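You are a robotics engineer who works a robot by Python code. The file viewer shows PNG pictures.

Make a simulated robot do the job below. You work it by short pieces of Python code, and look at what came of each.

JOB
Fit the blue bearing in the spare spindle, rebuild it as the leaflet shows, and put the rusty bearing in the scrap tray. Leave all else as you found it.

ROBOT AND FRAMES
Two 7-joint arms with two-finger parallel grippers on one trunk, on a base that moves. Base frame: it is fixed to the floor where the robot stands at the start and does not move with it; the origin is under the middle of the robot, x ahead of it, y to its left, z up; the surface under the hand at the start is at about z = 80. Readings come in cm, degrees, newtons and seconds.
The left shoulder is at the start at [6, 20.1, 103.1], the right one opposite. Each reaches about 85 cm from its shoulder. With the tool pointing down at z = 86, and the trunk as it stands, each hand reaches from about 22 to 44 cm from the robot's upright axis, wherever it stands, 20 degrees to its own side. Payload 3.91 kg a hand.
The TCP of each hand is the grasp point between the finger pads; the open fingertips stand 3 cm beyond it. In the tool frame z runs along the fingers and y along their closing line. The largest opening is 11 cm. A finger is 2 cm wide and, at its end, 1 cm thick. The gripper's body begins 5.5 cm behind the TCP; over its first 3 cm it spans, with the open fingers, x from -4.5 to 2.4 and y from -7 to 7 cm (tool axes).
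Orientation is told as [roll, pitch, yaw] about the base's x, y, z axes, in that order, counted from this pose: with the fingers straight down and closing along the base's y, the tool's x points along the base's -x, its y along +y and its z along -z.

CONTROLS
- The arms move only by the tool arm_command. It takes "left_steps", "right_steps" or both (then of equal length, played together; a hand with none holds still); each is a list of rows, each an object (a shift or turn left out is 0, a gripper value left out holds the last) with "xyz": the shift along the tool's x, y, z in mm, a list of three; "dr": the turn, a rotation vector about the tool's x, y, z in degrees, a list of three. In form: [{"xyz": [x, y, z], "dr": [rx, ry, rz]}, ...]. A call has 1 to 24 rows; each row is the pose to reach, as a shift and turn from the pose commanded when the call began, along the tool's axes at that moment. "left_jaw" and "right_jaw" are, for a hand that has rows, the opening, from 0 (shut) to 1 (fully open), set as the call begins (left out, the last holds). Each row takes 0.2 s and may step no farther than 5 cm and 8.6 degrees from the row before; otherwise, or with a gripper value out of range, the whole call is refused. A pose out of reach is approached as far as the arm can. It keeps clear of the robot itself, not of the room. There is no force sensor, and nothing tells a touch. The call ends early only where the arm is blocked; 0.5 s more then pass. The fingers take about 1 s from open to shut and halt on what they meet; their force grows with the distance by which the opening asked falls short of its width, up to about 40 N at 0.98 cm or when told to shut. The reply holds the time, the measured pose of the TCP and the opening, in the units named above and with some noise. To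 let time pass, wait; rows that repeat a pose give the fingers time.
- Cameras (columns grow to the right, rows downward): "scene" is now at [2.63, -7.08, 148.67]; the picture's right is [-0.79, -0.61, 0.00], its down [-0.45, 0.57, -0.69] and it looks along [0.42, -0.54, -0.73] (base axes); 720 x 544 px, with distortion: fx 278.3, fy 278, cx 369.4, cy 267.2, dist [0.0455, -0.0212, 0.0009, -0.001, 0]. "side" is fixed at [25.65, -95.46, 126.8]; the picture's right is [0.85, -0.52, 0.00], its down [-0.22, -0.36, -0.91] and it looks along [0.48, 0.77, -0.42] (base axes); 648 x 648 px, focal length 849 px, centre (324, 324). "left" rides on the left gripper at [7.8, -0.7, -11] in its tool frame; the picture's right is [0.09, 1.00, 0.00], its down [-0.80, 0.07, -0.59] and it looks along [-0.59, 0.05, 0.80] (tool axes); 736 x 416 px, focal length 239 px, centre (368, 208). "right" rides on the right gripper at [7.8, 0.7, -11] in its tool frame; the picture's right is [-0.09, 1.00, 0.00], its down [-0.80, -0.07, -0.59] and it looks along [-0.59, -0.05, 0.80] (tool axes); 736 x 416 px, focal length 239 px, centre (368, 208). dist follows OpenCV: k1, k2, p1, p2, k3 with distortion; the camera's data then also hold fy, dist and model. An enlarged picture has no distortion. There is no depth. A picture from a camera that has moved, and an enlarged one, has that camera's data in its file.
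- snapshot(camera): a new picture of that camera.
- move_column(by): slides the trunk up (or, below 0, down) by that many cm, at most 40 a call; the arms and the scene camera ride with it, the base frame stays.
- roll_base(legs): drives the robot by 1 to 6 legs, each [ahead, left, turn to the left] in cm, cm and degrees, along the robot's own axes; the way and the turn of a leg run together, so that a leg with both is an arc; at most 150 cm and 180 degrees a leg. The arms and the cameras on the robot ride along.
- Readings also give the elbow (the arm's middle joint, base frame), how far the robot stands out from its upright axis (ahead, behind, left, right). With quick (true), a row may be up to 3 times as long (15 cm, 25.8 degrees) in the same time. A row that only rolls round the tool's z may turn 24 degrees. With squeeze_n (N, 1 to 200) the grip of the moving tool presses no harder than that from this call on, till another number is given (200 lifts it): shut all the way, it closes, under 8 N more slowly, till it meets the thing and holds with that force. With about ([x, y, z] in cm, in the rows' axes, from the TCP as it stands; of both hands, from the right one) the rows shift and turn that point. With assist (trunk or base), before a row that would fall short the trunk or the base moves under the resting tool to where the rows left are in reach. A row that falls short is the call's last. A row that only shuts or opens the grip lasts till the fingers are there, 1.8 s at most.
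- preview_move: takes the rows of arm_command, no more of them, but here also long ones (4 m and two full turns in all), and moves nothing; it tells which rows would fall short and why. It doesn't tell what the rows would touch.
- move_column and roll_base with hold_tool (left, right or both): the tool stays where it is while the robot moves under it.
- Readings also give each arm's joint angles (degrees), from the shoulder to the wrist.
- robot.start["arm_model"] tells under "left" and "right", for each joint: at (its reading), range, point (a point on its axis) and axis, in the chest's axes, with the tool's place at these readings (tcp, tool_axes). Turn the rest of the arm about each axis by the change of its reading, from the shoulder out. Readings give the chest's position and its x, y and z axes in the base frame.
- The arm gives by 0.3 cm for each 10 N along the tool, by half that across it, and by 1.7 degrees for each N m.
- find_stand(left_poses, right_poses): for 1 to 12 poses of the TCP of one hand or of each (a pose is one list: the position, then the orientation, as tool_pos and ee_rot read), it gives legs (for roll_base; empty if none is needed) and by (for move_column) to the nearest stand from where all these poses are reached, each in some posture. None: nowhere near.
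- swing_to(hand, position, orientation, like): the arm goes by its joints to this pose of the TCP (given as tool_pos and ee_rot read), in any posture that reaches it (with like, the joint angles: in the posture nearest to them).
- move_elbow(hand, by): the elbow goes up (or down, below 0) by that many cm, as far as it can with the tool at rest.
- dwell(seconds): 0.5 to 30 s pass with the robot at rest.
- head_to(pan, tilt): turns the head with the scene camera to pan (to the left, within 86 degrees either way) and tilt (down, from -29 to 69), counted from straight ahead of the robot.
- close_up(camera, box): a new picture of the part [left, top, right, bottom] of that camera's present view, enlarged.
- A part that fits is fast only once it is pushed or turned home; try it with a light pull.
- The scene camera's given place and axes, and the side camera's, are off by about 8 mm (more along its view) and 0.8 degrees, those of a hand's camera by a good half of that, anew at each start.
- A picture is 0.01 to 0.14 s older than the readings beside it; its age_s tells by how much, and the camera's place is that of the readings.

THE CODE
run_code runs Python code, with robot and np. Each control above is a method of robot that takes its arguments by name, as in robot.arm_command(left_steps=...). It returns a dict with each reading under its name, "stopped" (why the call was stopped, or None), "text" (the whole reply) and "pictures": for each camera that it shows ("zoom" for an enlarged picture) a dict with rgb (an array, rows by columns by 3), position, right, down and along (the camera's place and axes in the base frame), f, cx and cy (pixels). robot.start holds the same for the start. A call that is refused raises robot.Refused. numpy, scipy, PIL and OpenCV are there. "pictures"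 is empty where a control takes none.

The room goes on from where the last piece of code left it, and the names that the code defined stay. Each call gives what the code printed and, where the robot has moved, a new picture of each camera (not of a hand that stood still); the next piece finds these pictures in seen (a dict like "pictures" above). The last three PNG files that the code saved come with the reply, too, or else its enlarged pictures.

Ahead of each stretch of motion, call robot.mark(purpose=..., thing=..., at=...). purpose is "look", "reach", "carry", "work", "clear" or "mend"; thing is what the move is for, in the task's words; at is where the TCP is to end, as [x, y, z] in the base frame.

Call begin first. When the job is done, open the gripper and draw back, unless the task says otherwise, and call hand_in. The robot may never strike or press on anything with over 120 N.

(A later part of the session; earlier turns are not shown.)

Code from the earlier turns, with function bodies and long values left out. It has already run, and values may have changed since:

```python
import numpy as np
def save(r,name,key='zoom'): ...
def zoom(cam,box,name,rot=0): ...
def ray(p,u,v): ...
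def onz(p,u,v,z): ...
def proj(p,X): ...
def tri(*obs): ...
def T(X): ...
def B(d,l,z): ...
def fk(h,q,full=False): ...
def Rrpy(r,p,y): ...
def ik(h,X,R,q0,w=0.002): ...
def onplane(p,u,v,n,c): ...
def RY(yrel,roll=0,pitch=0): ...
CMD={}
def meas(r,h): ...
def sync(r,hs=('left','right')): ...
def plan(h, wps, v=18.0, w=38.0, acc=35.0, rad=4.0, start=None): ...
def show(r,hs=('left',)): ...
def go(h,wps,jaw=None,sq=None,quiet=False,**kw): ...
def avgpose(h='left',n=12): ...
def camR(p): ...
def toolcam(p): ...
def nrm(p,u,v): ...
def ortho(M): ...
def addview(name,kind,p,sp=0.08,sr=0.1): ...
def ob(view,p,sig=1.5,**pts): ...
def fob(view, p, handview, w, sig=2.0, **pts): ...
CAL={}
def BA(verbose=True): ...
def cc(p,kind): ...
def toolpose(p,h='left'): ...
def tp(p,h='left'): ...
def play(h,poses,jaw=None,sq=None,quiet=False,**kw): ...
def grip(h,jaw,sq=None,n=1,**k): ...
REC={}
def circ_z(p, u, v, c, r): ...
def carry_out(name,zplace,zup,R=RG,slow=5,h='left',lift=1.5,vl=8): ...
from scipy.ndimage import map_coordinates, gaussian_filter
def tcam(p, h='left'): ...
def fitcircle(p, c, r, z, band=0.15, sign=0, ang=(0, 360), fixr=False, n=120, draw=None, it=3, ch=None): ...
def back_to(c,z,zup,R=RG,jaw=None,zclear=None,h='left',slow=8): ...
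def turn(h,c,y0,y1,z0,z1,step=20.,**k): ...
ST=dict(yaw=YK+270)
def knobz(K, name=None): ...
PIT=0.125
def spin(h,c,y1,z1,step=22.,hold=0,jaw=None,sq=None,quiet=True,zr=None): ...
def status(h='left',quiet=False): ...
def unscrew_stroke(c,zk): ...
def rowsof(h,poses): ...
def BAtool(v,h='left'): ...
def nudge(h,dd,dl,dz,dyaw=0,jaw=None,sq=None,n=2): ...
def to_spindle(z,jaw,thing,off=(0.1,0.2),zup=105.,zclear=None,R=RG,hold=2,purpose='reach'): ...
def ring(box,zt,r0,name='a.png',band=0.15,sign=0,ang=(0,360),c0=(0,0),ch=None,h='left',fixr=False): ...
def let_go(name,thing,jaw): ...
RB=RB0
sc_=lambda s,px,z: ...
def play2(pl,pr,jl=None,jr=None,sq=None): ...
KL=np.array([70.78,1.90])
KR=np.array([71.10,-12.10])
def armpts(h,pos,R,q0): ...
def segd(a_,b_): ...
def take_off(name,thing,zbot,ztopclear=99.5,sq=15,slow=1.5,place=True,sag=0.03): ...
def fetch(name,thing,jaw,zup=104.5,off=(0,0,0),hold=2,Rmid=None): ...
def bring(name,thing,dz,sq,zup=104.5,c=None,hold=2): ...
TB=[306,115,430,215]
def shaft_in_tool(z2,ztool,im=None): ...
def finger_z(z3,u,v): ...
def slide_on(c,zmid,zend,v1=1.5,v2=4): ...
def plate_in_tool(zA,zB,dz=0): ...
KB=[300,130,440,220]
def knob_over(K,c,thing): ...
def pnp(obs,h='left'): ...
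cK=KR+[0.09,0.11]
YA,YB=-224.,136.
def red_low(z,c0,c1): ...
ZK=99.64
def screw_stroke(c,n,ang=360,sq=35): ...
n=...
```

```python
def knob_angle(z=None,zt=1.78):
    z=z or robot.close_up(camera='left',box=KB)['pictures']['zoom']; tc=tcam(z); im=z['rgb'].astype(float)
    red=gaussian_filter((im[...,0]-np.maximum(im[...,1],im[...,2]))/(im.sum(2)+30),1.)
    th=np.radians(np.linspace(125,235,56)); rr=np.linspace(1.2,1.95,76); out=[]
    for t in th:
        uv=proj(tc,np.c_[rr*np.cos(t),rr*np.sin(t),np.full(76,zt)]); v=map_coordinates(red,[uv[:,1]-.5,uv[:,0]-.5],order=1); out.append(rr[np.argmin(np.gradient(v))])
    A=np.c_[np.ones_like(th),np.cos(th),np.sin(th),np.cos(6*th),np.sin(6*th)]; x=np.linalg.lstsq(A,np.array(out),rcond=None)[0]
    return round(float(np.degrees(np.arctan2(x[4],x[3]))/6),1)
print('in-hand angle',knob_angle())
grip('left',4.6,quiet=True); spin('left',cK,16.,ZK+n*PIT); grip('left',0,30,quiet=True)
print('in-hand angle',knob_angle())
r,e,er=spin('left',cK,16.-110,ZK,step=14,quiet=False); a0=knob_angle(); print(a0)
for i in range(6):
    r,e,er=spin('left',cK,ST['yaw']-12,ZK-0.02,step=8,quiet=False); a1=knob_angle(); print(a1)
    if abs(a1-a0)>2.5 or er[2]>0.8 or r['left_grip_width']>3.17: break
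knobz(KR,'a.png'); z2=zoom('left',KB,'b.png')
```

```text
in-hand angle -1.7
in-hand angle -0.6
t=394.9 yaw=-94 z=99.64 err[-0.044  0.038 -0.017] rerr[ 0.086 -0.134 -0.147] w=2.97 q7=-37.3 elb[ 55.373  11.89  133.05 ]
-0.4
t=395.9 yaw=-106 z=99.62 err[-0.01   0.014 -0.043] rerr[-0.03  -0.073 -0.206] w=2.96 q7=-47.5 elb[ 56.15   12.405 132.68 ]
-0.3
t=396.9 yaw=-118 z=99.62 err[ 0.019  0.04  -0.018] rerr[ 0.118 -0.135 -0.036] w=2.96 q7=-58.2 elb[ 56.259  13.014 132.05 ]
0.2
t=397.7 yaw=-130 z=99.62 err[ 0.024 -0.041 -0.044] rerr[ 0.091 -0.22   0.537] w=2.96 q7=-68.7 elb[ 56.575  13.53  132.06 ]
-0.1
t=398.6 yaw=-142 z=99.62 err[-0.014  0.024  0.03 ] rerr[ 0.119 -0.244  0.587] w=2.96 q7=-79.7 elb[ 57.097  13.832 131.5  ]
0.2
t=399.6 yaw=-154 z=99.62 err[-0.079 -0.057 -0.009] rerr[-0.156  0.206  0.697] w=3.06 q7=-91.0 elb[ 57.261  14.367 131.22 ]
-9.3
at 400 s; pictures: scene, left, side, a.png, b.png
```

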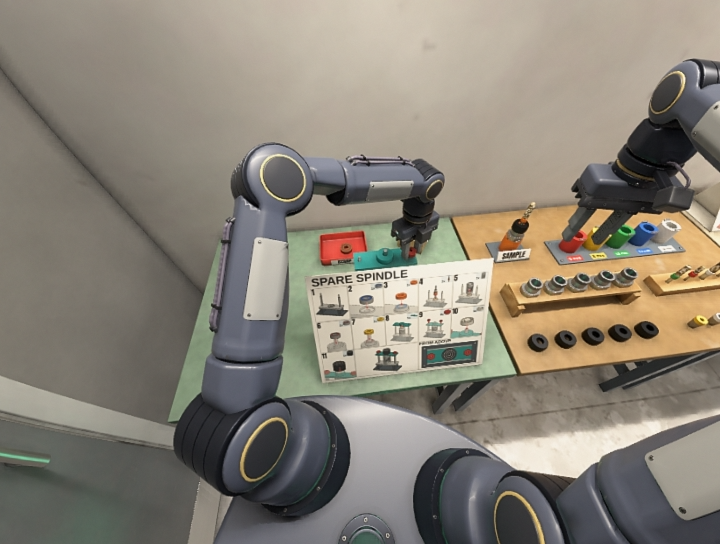

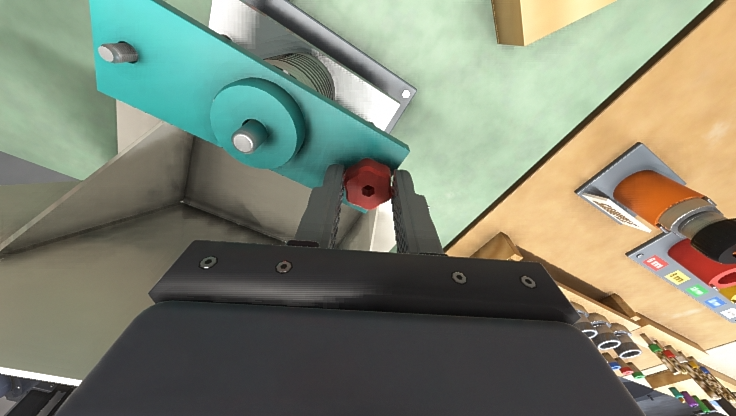

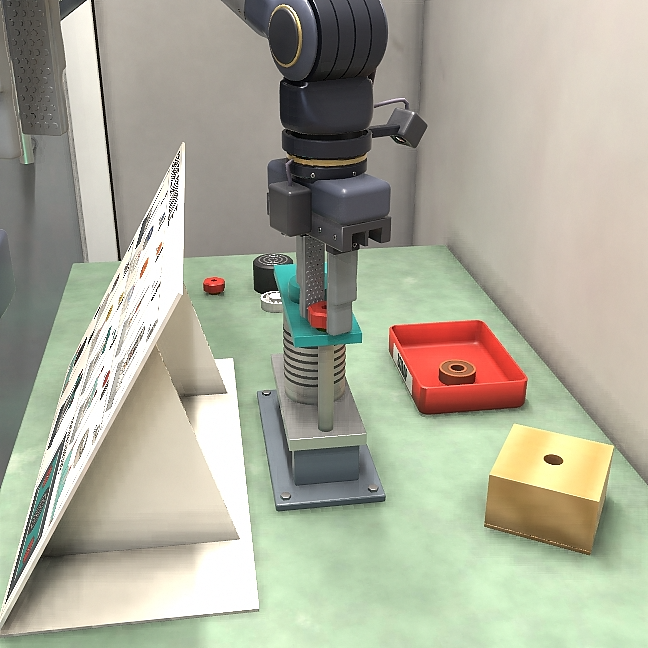

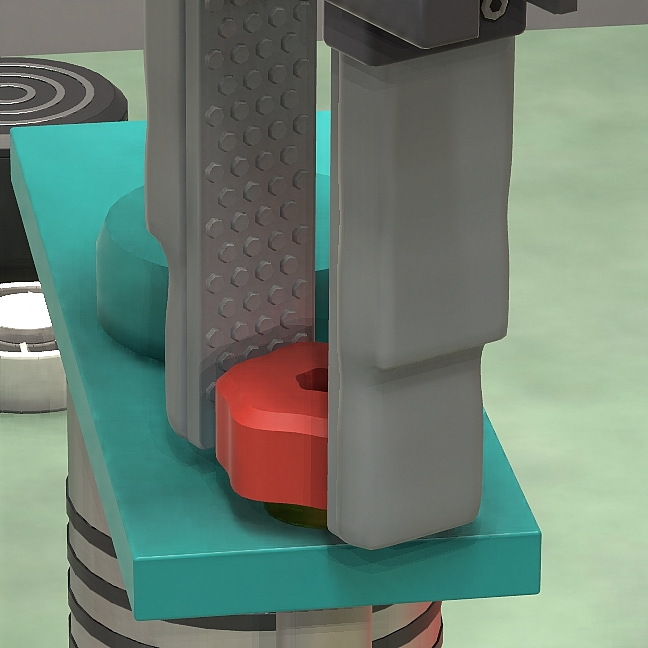

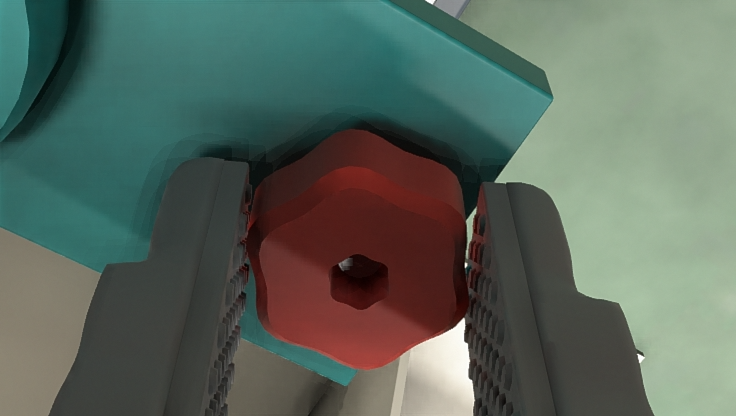

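```python
robot.mark(purpose='clear',thing='right red knob',at=list(B(*KR,105)))
r=grip('left',4.8)
p=T(CMD['left'][0]); P1,R1=REC['kL']['put']; s=T(P1)+[0.0,0.0,-0.1]
robot.mark(purpose='reach',thing='left red knob',at=list(P1))
ps=plan('left',[(B(p[0],p[1],102.5),None,10),(B(p[0],p[1],106),RY(-150)),(B(69,12,106),RY(-95)),(B(62.5,33,96),RY(-48)),(B(s[0],s[1],89),R1),(B(s[0],s[1],85),R1),(B(*s),R1,6)],rad=2.5,w=41)
print(len(ps))
r=play('left',ps+[ps[-1]]*2,jaw=5.2); ST['yaw']=-40
z2=zoom('left',KB,'b.png'); z3=zoom('side',[255,240,375,360],'c.png')
```

```text
left t=400.1 cmd[ 71.19 -11.99  99.62] cam[ 71.084 -11.978  99.612] err[-0.106  0.012 -0.008] rerr[0.02  0.289 0.104] w=4.76 elb[ 57.394  14.218 131.21 ] q=[-7.9, 56.2, 23.4, 71.1, -40.5, 69.7, -91.4] cz=112.09
23
left t=406.5 cmd[61.5 36.  83.5] cam[61.422 35.837 83.383] err[-0.078 -0.163 -0.117] rerr[-0.055  0.191 -0.065] w=5.17 elb[ 52.245  35.319 133.67 ] q=[38.1, 35.6, -11.5, 114.2, -24.1, 17.4, -44.3] cz=112.12
at 406 s; pictures: scene, left, side, b.png, c.png
```

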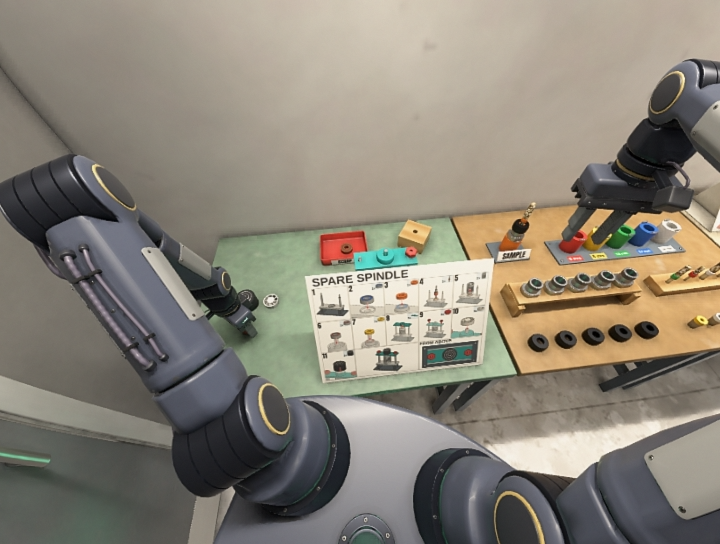

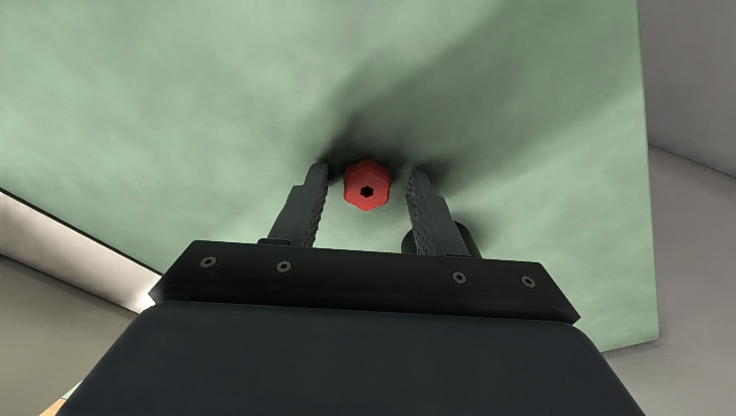

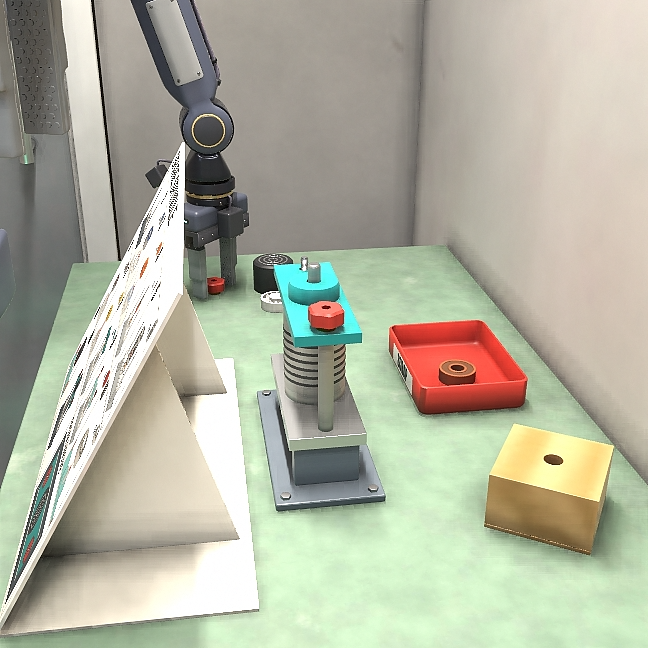

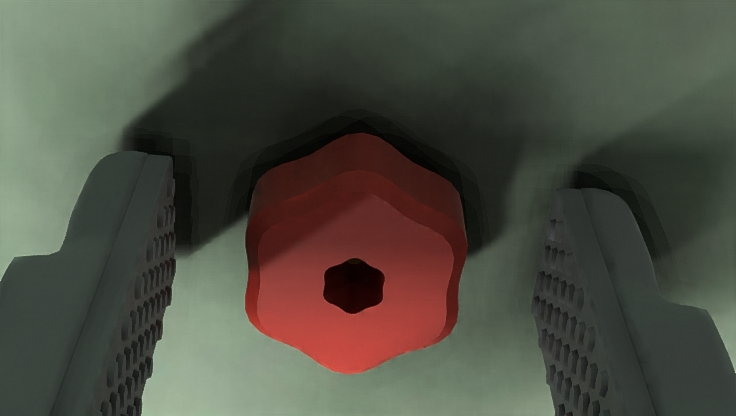

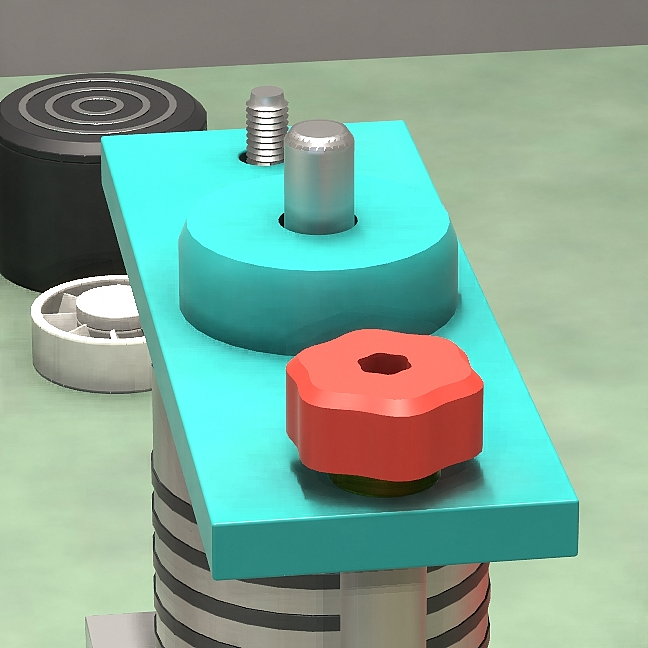

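```python
print(ST, KB, RB, TB)
print(CMD)
zoom('left',KB,'a.png')
zoom('side',[240,220,410,390],'b.png')
```

```text
{'yaw': -40} [300, 130, 440, 220] [306, 150, 430, 220] [306, 115, 430, 215]
{'left': (array([70.866,  7.502, 83.5  ]), array([[-0.434,  0.901,  0.   ],
       [ 0.901,  0.434,  0.   ],
       [ 0.   ,  0.   , -1.   ]])), 'right': (array([ 33.99 , -55.944, 121.   ]), array([[-0.774,  0.633,  0.   ],
       [ 0.633,  0.774,  0.   ],
       [ 0.   ,  0.   , -1.   ]]))}
at 406 s; pictures: a.png, b.png
```

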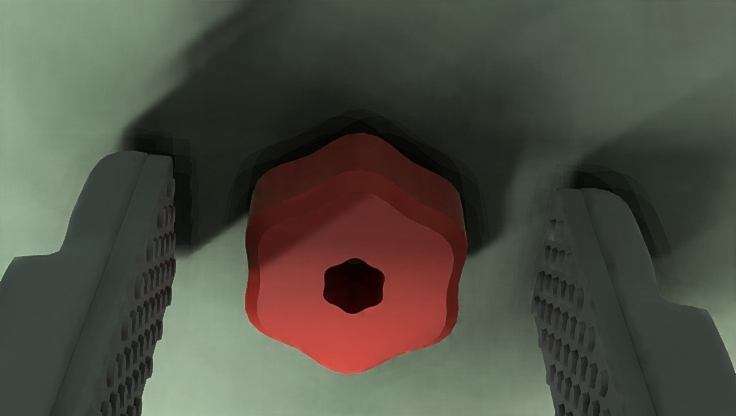

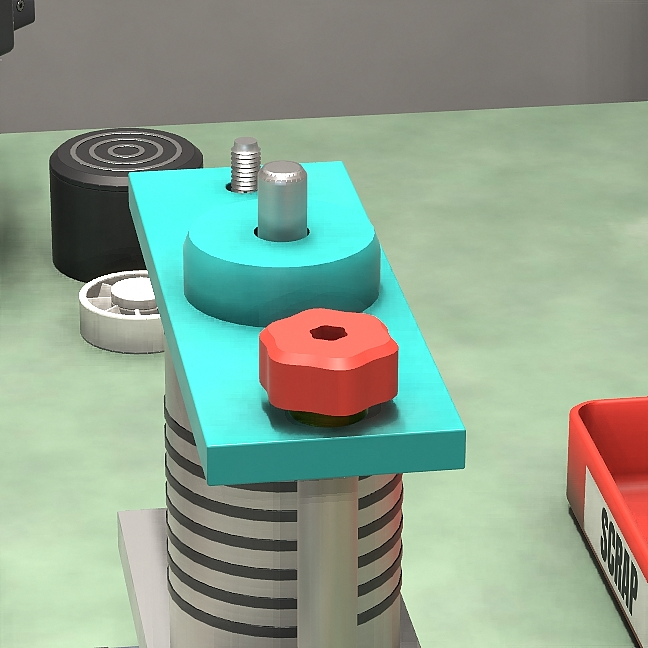

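```python
robot.mark(purpose='reach',thing='left red knob',at=list(CMD['left'][0]))
r=grip('left',0,35)
zk=zoom('left',KB,'a.png'); print('angle',knob_angle(zk), 'w',r['left_grip_width'])
assert 2.5<r['left_grip_width']<4
KL=np.array(KL)
r=knob_over(KL,KL+[0.05,0.15],'left red knob')
zoom('left',KB,'b.png')
zoom('side',[240,190,410,360],'c.png')
```

```text
left t=407.8 cmd[61.5 36.  83.5] cam[61.463 35.83  83.443] err[-0.037 -0.17  -0.057] rerr[-0.12   0.15  -0.049] w=3.06 elb[ 52.109  35.181 133.6  ] q=[38.2, 35.6, -11.3, 114.2, -24.0, 17.5, -44.4] cz=112.12
angle -1.0 w 3.06
left t=412.0 cmd[ 70.83   2.05 101.4 ] cam[ 70.684   1.888 101.405] err[-0.146 -0.162  0.005] rerr[-0.189  0.163 -0.023] w=3.06 elb[ 50.923  19.778 139.   ] q=[-10.2, 36.6, -1.7, 91.0, -22.1, 57.5, 43.0] cz=112.02
at 412 s; pictures: scene, left, side, a.png, b.png, c.png
```

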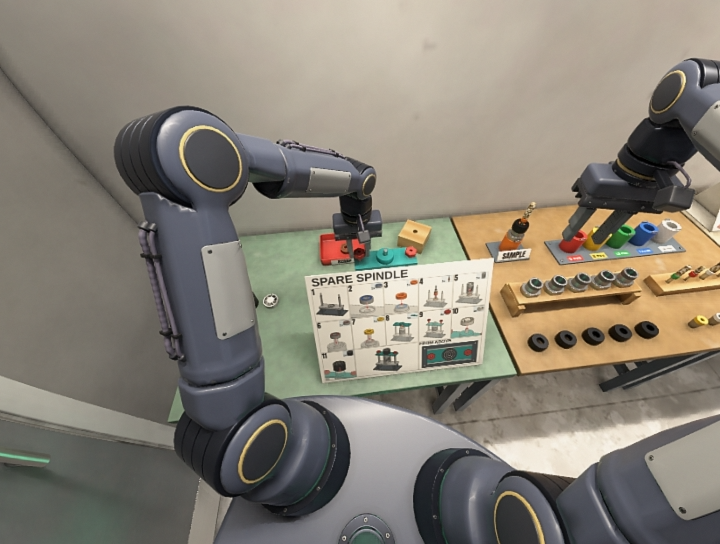

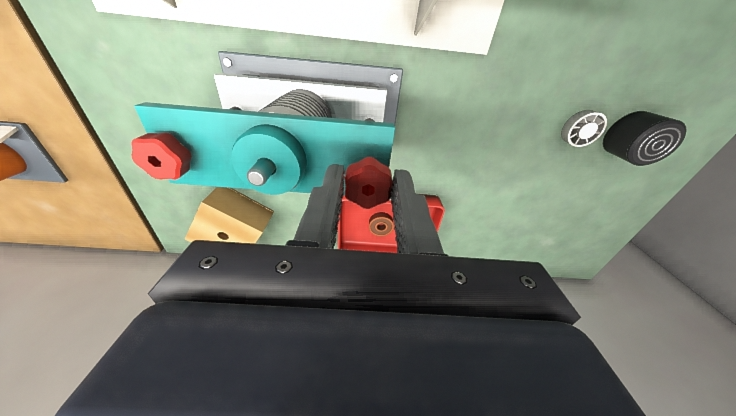

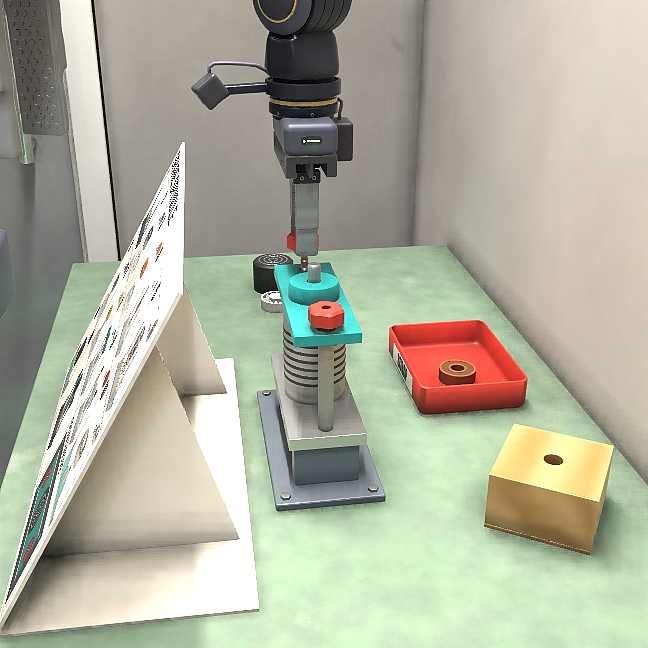

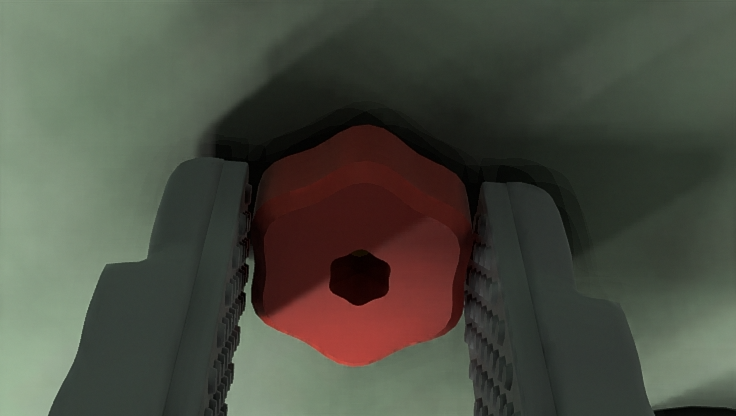

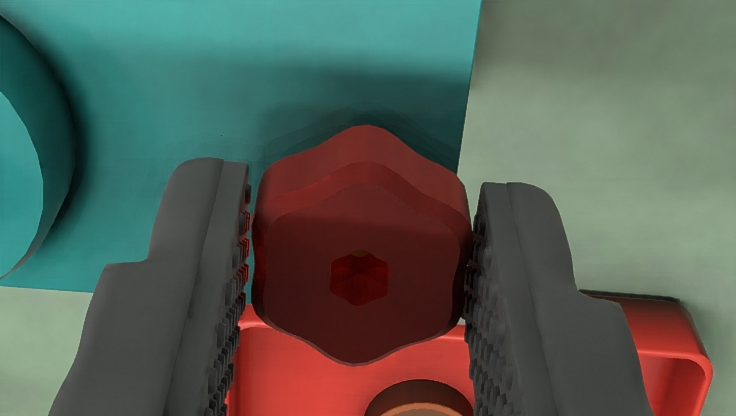

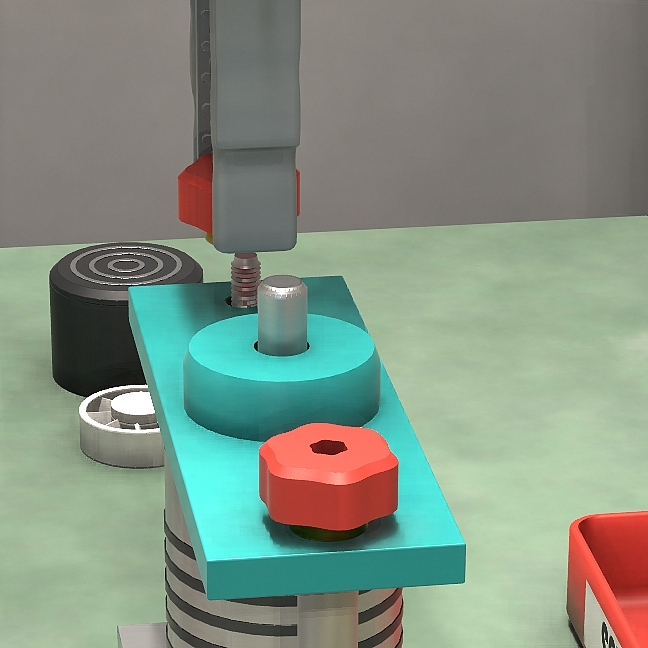

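```python
z=zoom('side',[275,222,335,282],'a.png')
print(CAL['P'])
zz=zoom('left',[120,30,420,200],'b.png')
c_=cc(z,'side')
for nm,P in [('stud top',B(*KL,97.3)),('knob axis',B(*KL,99.0)),('knob+0.1d',B(KL[0]+0.1,KL[1],99.0))]:
    print(nm,proj(c_,P))
```

```text
{'bA': array([ 75.715, -47.81 ,  85.326]), 'bB': array([ 80.662, -55.264,  85.322]), 'bC': array([ 73.228, -60.217,  85.352]), 'bD': array([ 68.295, -52.773,  85.321]), 'blue': array([64.821, -7.077, 81.211]), 'boltFL': array([ 62.571, -23.536,  80.964]), 'boltFR': array([ 69.948, -26.638,  80.692]), 'boltNL': array([ 55.151, -41.03 ,  80.927]), 'boltNR': array([ 62.534, -44.118,  80.911]), 'bpFL': array([ 62.646, -24.707,  86.076]), 'bpFR': array([ 69.049, -27.397,  86.016]), 'bpNL': array([ 56.055, -40.279,  86.042]), 'bpNR': array([ 62.458, -42.964,  86.057]), 'cap': array([ 62.565, -33.829, 100.398]), 'capT': array([78.885,  4.751, 84.19 ]), 'fanhub': array([ 62.558, -33.824,  99.638]), 'hole': array([ 74.472, -53.998,  85.357]), 'kL': array([ 65.287, -27.393,  97.962]), 'kR': array([ 59.828, -40.281,  97.974]), 'plFL': array([ 63.215, -24.91 ,  96.052]), 'plFR': array([ 68.503, -27.153,  96.074]), 'plNL': array([ 56.589, -40.54 ,  96.04 ]), 'plNR': array([ 61.909, -42.768,  96.04 ]), 'sL': array([ 65.295, -27.395,  97.37 ]), 'sR': array([ 59.818, -40.303,  97.382]), 'stand': array([ 46.895, -51.507,  80.176]), 'tip': array([ 62.548, -33.862,  99.237])}
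stud top [317.788 383.538]
knob axis [316.265 208.678]
knob+0.1d [327.139 208.225]
at 412 s; pictures: a.png, b.png
```

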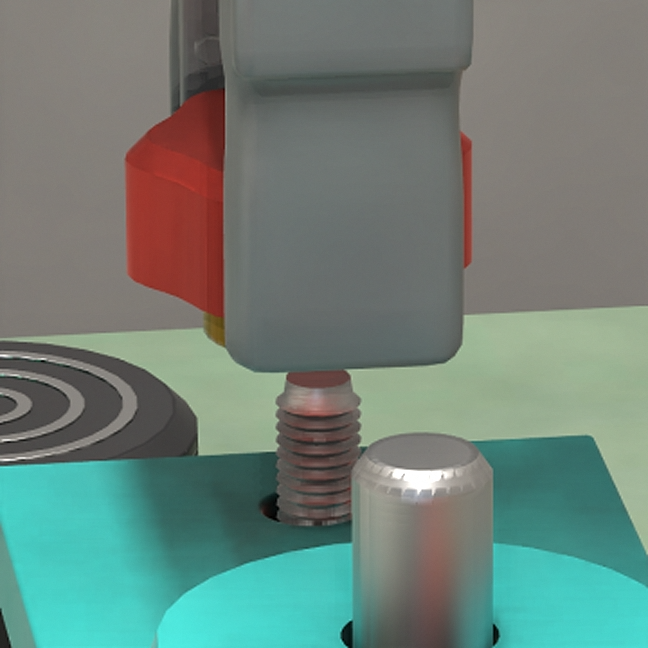

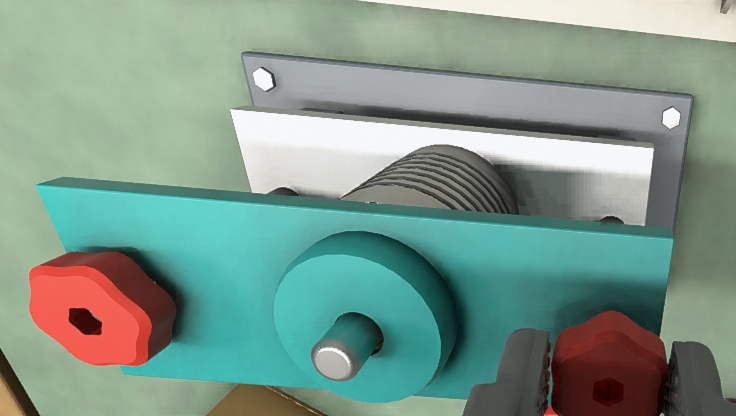

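```python
P=CAL['P']
obs=[(zz,P['boltNL'],np.array([263,78.]),1.),(zz,P['boltFL'],np.array([670.5,117.]),1.),(zz,P['bpNL'],np.array([230,109.]),1.),(zz,P['bpFL'],np.array([654,146.]),1.),(zz,P['tip'],np.array([333,361.]),1.5)]
X,R=pnp(obs); print(T(X))
zk2=zoom('left',KB,'a.png'); tc=tcam(zk2)
h=onz(tc,359.5,278,1.78) if True else None
print('hole in tool',h, 'world',T(X+R@np.array(h)), 'KL',KL)
print('ref hole',onz(tc,358.5,287.5,1.78))
```

```text
pnp res [-0.1 -0.2  0.4 -0.3  0.4 -1.  -0.8  1.   0.2  1.2] d [ 0.092 -0.008  0.036  0.027  0.028 -0.081]
[ 70.772   1.919 101.441]
hole in tool [-0.002  0.002  1.78 ] world [70.767  1.916 99.661] KL [70.78  1.9 ]
ref hole [-0.153  0.001  1.78 ]
at 412 s; pictures: a.png
```

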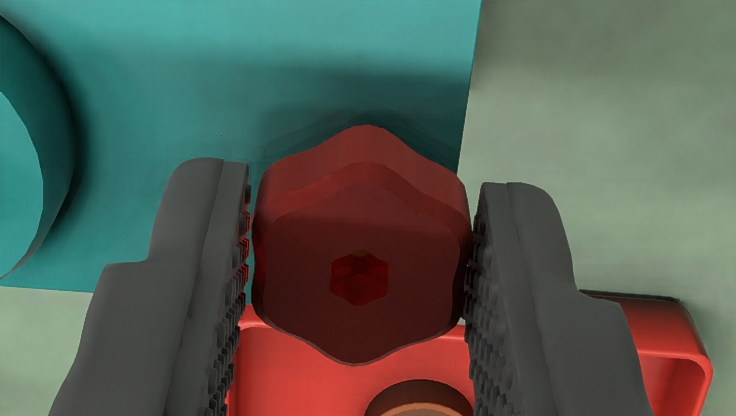

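```python
c1=np.array([70.97,2.04])
r=go('left',[(B(*c1,101.2),None,1.5),(B(*c1,99.95),None,1.5)],v=1.5,rad=0.1)
X,_=meas(r,'left'); print(T(X))
zk3=zoom('left',KB,'a.png'); z=zoom('side',[275,222,335,282],'b.png')
```

```text
left t=413.5 cmd[70.97  2.04 99.95] cam[70.858  1.967 99.986] err[-0.112 -0.073  0.036] rerr[-0.288  0.148 -0.113] w=3.06 elb[ 51.62   19.522 138.46 ] q=[-9.9, 38.1, -2.1, 91.2, -22.4, 55.8, 43.1] cz=112.04
[ 70.974   2.026 100.27 ]
at 414 s; pictures: scene, left, side, a.png, b.png
```

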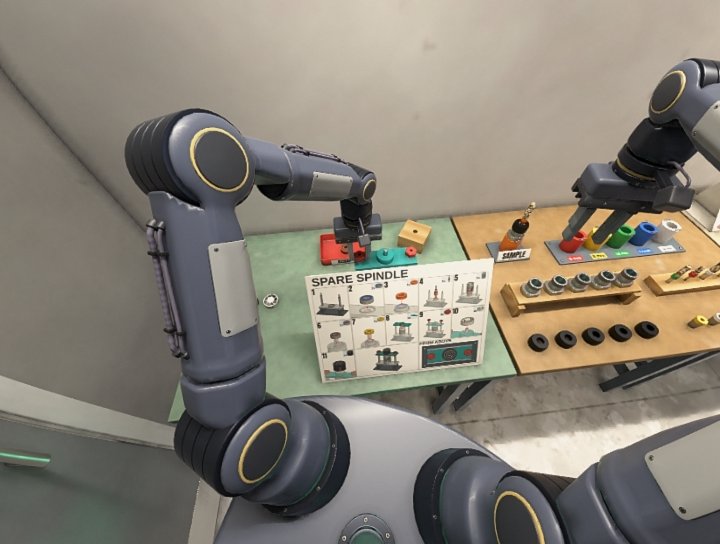

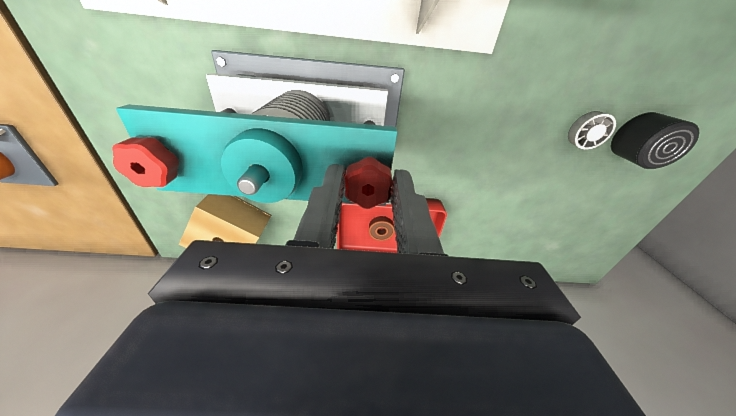

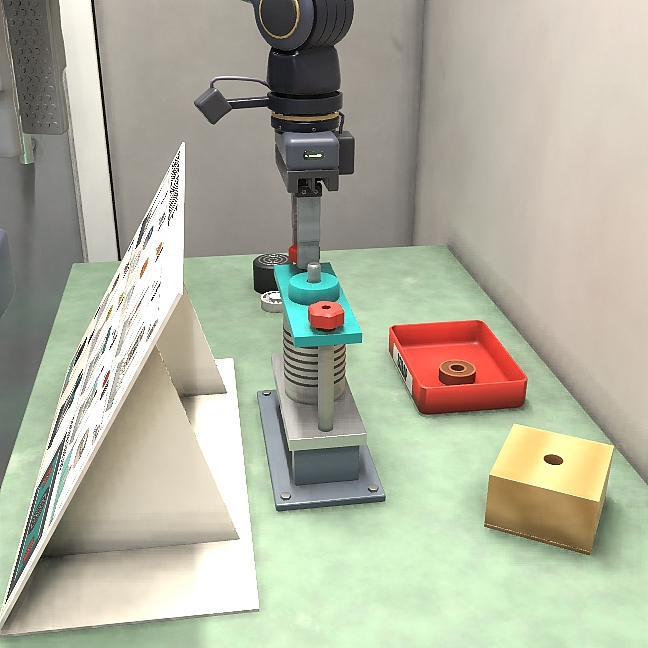

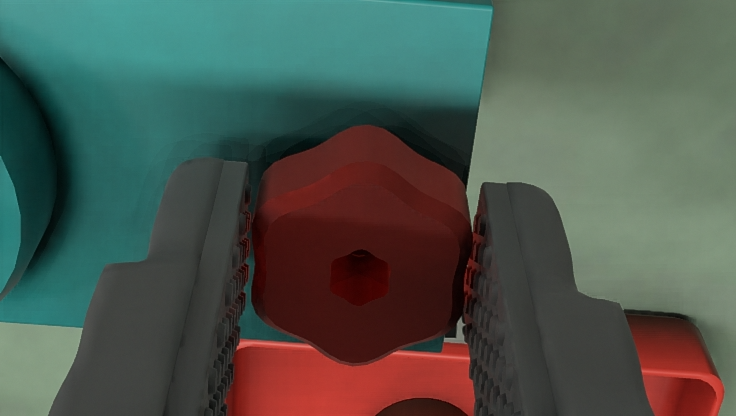

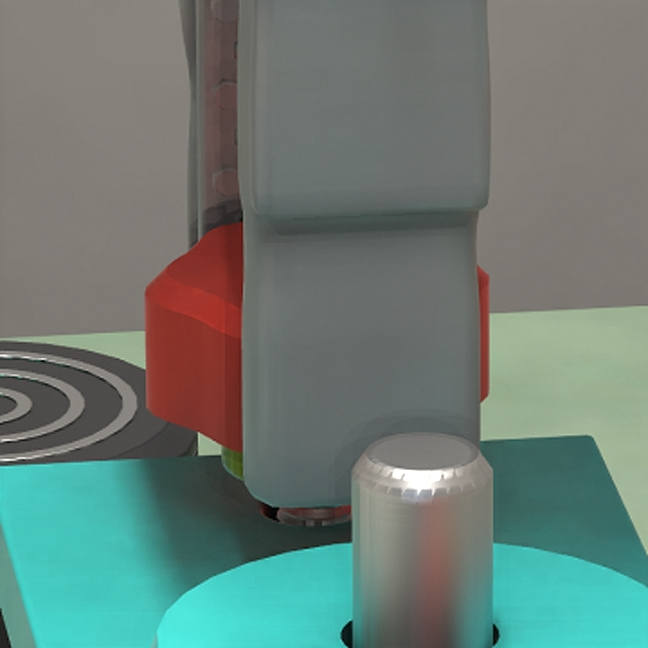

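```python
cK=KL+[0.1,0.1]; YA,YB=-220.,140.
robot.mark(purpose='work',thing='left red knob',at=list(B(*cK,99.64)))
zA=knobz(KL,'a.png')
spin('left',cK+[-0.07,0.06],YA,99.87,step=16,quiet=False)
zB=knobz(KL,'b.png'); zoom('left',KB,'c.png'); print(knob_angle())
```

```text
t=416.9 yaw=-220 z=99.87 err[-0.158 -0.068  0.254] rerr[0.259 0.102 0.263] w=3.06 q7=-157.5 elb[ 56.979  27.603 131.97 ]
-0.5
at 417 s; pictures: scene, left, side, a.png, b.png, c.png
```

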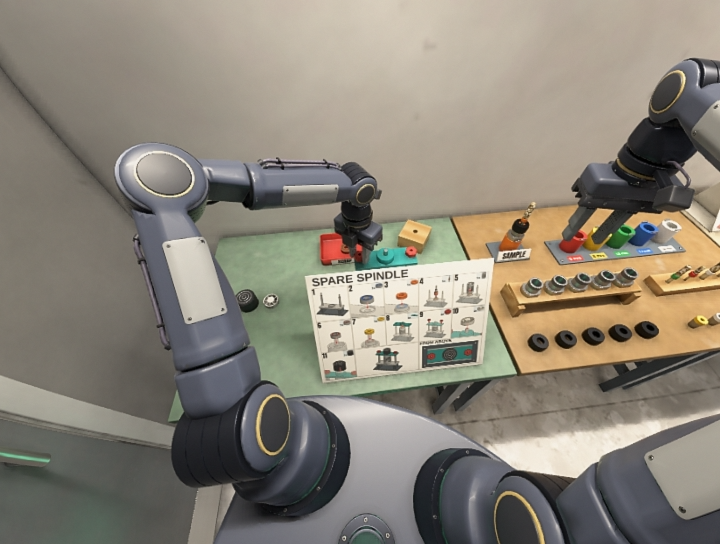

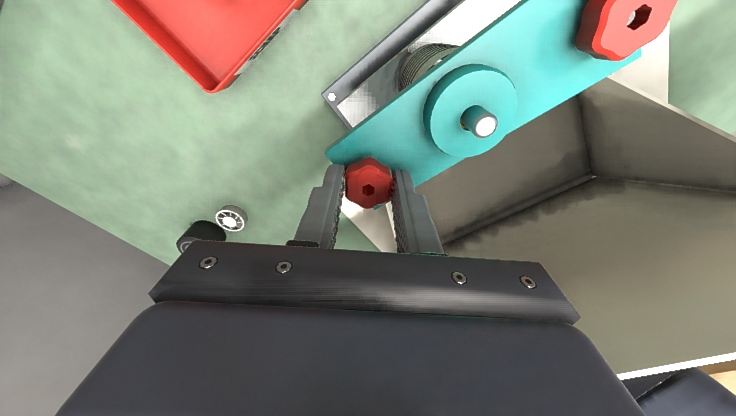

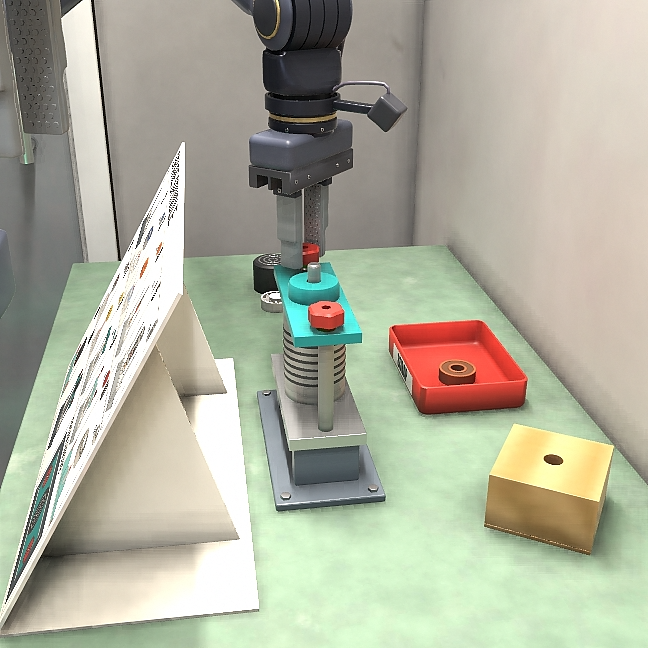

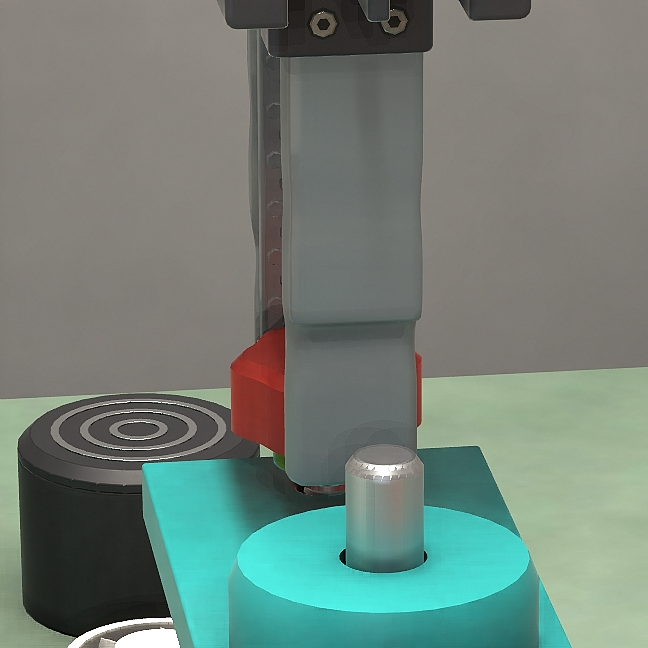

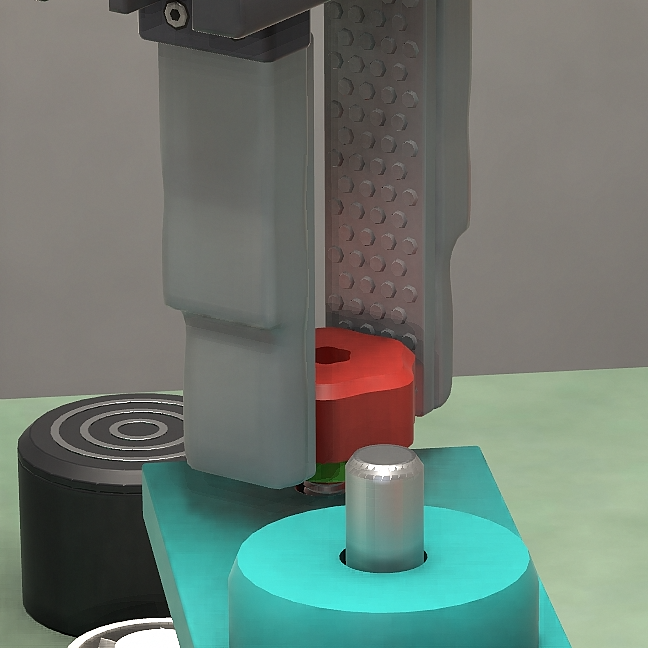

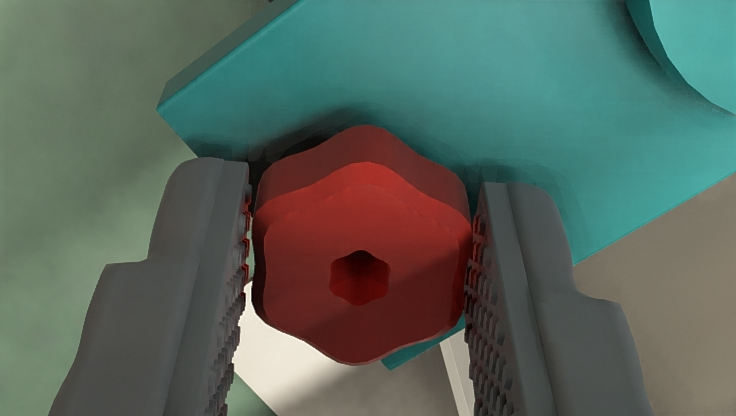

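```python
screw_stroke(cK,3.38)
zC=knobz(KL,'a.png'); zoom('left',KB,'b.png'); print(knob_angle(), red_low(zB,385,405), red_low(zC,385,405))
```

```text
t=427.7 yaw=-220 z=99.90 err[-0.055 -0.053 -0.004] rerr[ 0.149  0.024 -0.136] w=3.07 q7=-158.1 elb[ 56.63  27.72 131.45]
-1.8 443.7 443.7
at 428 s; pictures: scene, side, a.png, b.png
```

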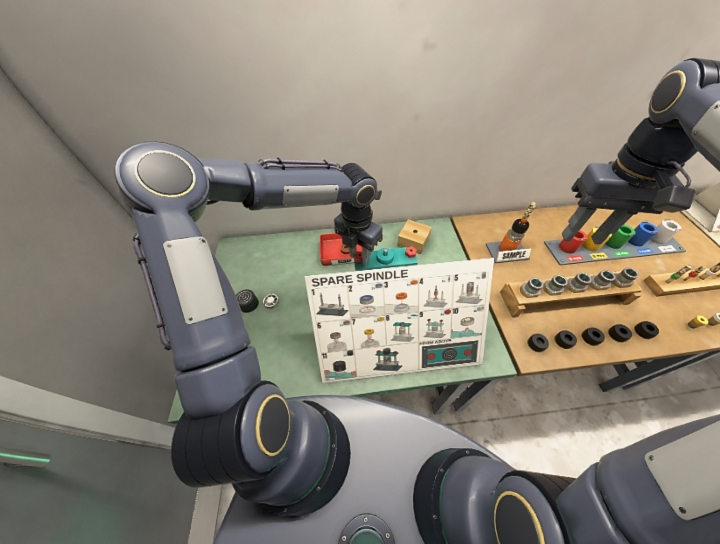

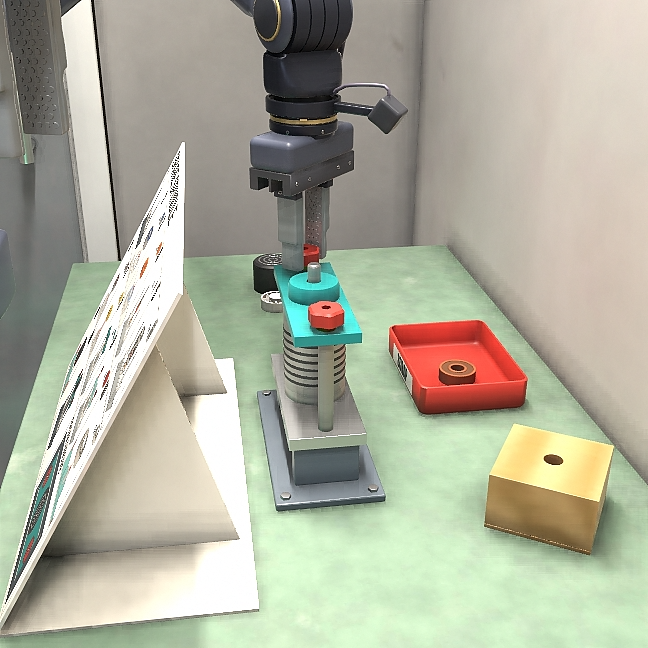

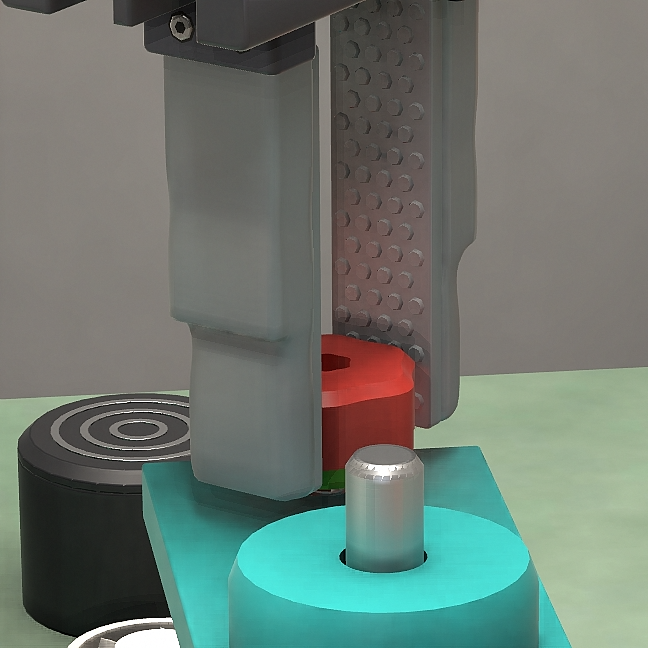

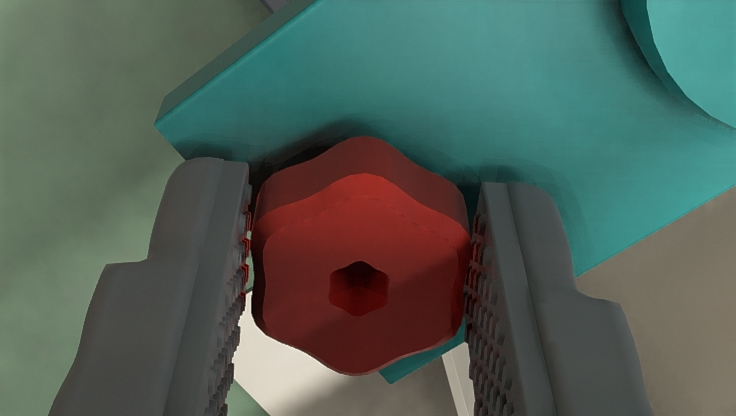

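```python
print(red_low(zB,326,342), red_low(zC,326,342))
screw_stroke(cK,2.38)
zD=knobz(KL); print(knob_angle(), red_low(zD,326,342))
screw_stroke(cK,1.38)
zE=knobz(KL,'a.png'); zoom('left',KB,'b.png'); print(knob_angle(), red_low(zE,326,342))
```

```text
457.3125 451.875
t=437.7 yaw=-220 z=99.77 err[-0.137 -0.041 -0.024] rerr[-0.024 -0.    -0.185] w=3.1 q7=-158.1 elb[ 56.942  27.564 131.84 ]
-2.3 451.0
t=447.9 yaw=-220 z=99.65 err[-0.172  0.025 -0.149] rerr[ 0.028  0.013 -0.118] w=3.09 q7=-157.8 elb[ 56.918  27.861 131.75 ]
-2.5 455.4375
at 448 s; pictures: scene, side, a.png, b.png
```

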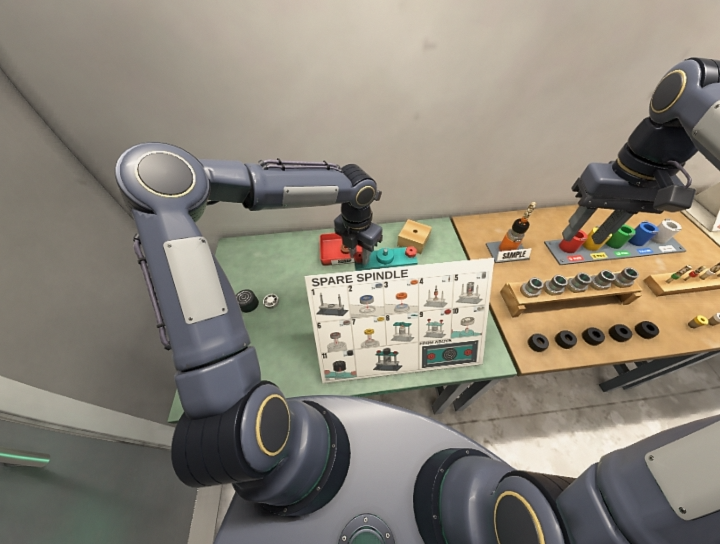

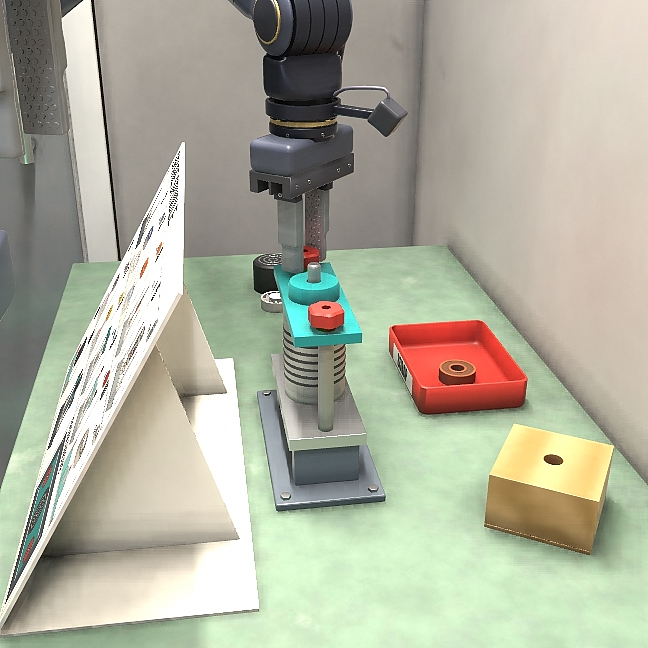

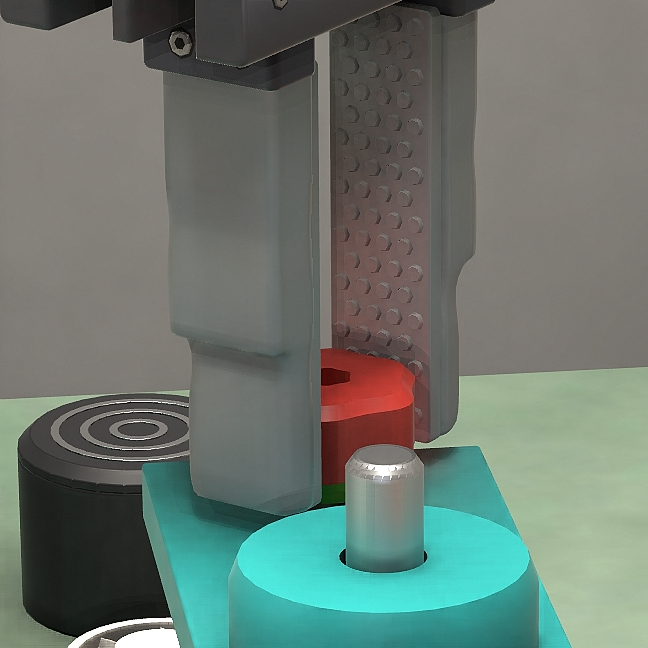

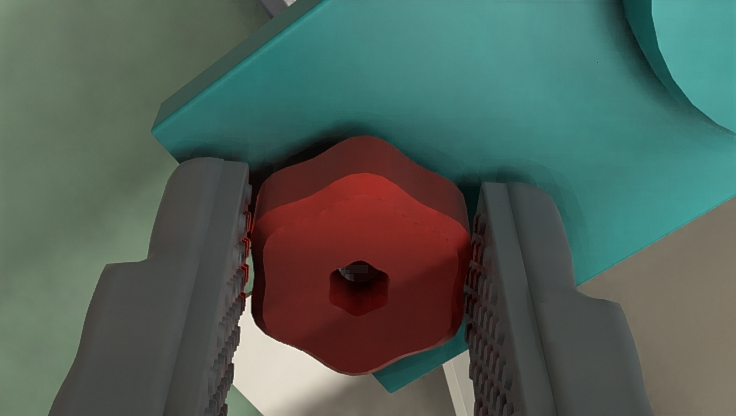

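```python
grip('left',4.6,quiet=True)
spin('left',cK,YA+240,ZK+0.38*PIT)
grip('left',0,30,quiet=True)
a0=knob_angle(); print('a0',a0)
spin('left',cK,YA+240-125,ZK,quiet=False); print(knob_angle())
tot=1301+125
for i in range(7):
    r,e,er=spin('left',cK,ST['yaw']-12,ZK-0.02,quiet=False); tot+=12
    a=knob_angle(); print(tot,a, 'lag',er[2])
    if abs(a-a0)>2.5 or er[2]>1.5: break
knobz(KL,'a.png'); zoom('left',KB,'b.png')
```

```text
a0 -1.4
t=454.4 yaw=-105 z=99.64 err[-0.113 -0.044 -0.036] rerr[ 0.251 -0.05  -0.184] w=2.99 q7=-52.0 elb[ 54.014  23.916 135.55 ]
-1.2
t=455.1 yaw=-117 z=99.62 err[-0.072  0.035 -0.01 ] rerr[0.034 0.079 0.125] w=2.99 q7=-63.0 elb[ 54.768  24.213 135.03 ]
1438 -0.9 lag 0.12466256520586826
t=455.8 yaw=-129 z=99.62 err[-0.087  0.009 -0.02 ] rerr[0.066 0.09  0.062] w=2.99 q7=-74.0 elb[ 54.804  24.789 135.12 ]
1450 -1.1 lag 0.06152133753304812
t=456.5 yaw=-141 z=99.62 err[-0.049 -0.023 -0.055] rerr[0.06  0.169 0.579] w=2.99 q7=-84.6 elb[ 55.105  25.023 134.65 ]
1462 -1.1 lag 0.5790328444237393
t=457.2 yaw=-153 z=99.62 err[-0.096 -0.118 -0.034] rerr[0.27  0.163 0.731] w=3.06 q7=-94.8 elb[ 55.834  25.814 133.81 ]
1474 -6.9 lag 0.7311975151669061
at 457 s; pictures: scene, left, side, a.png, b.png
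```

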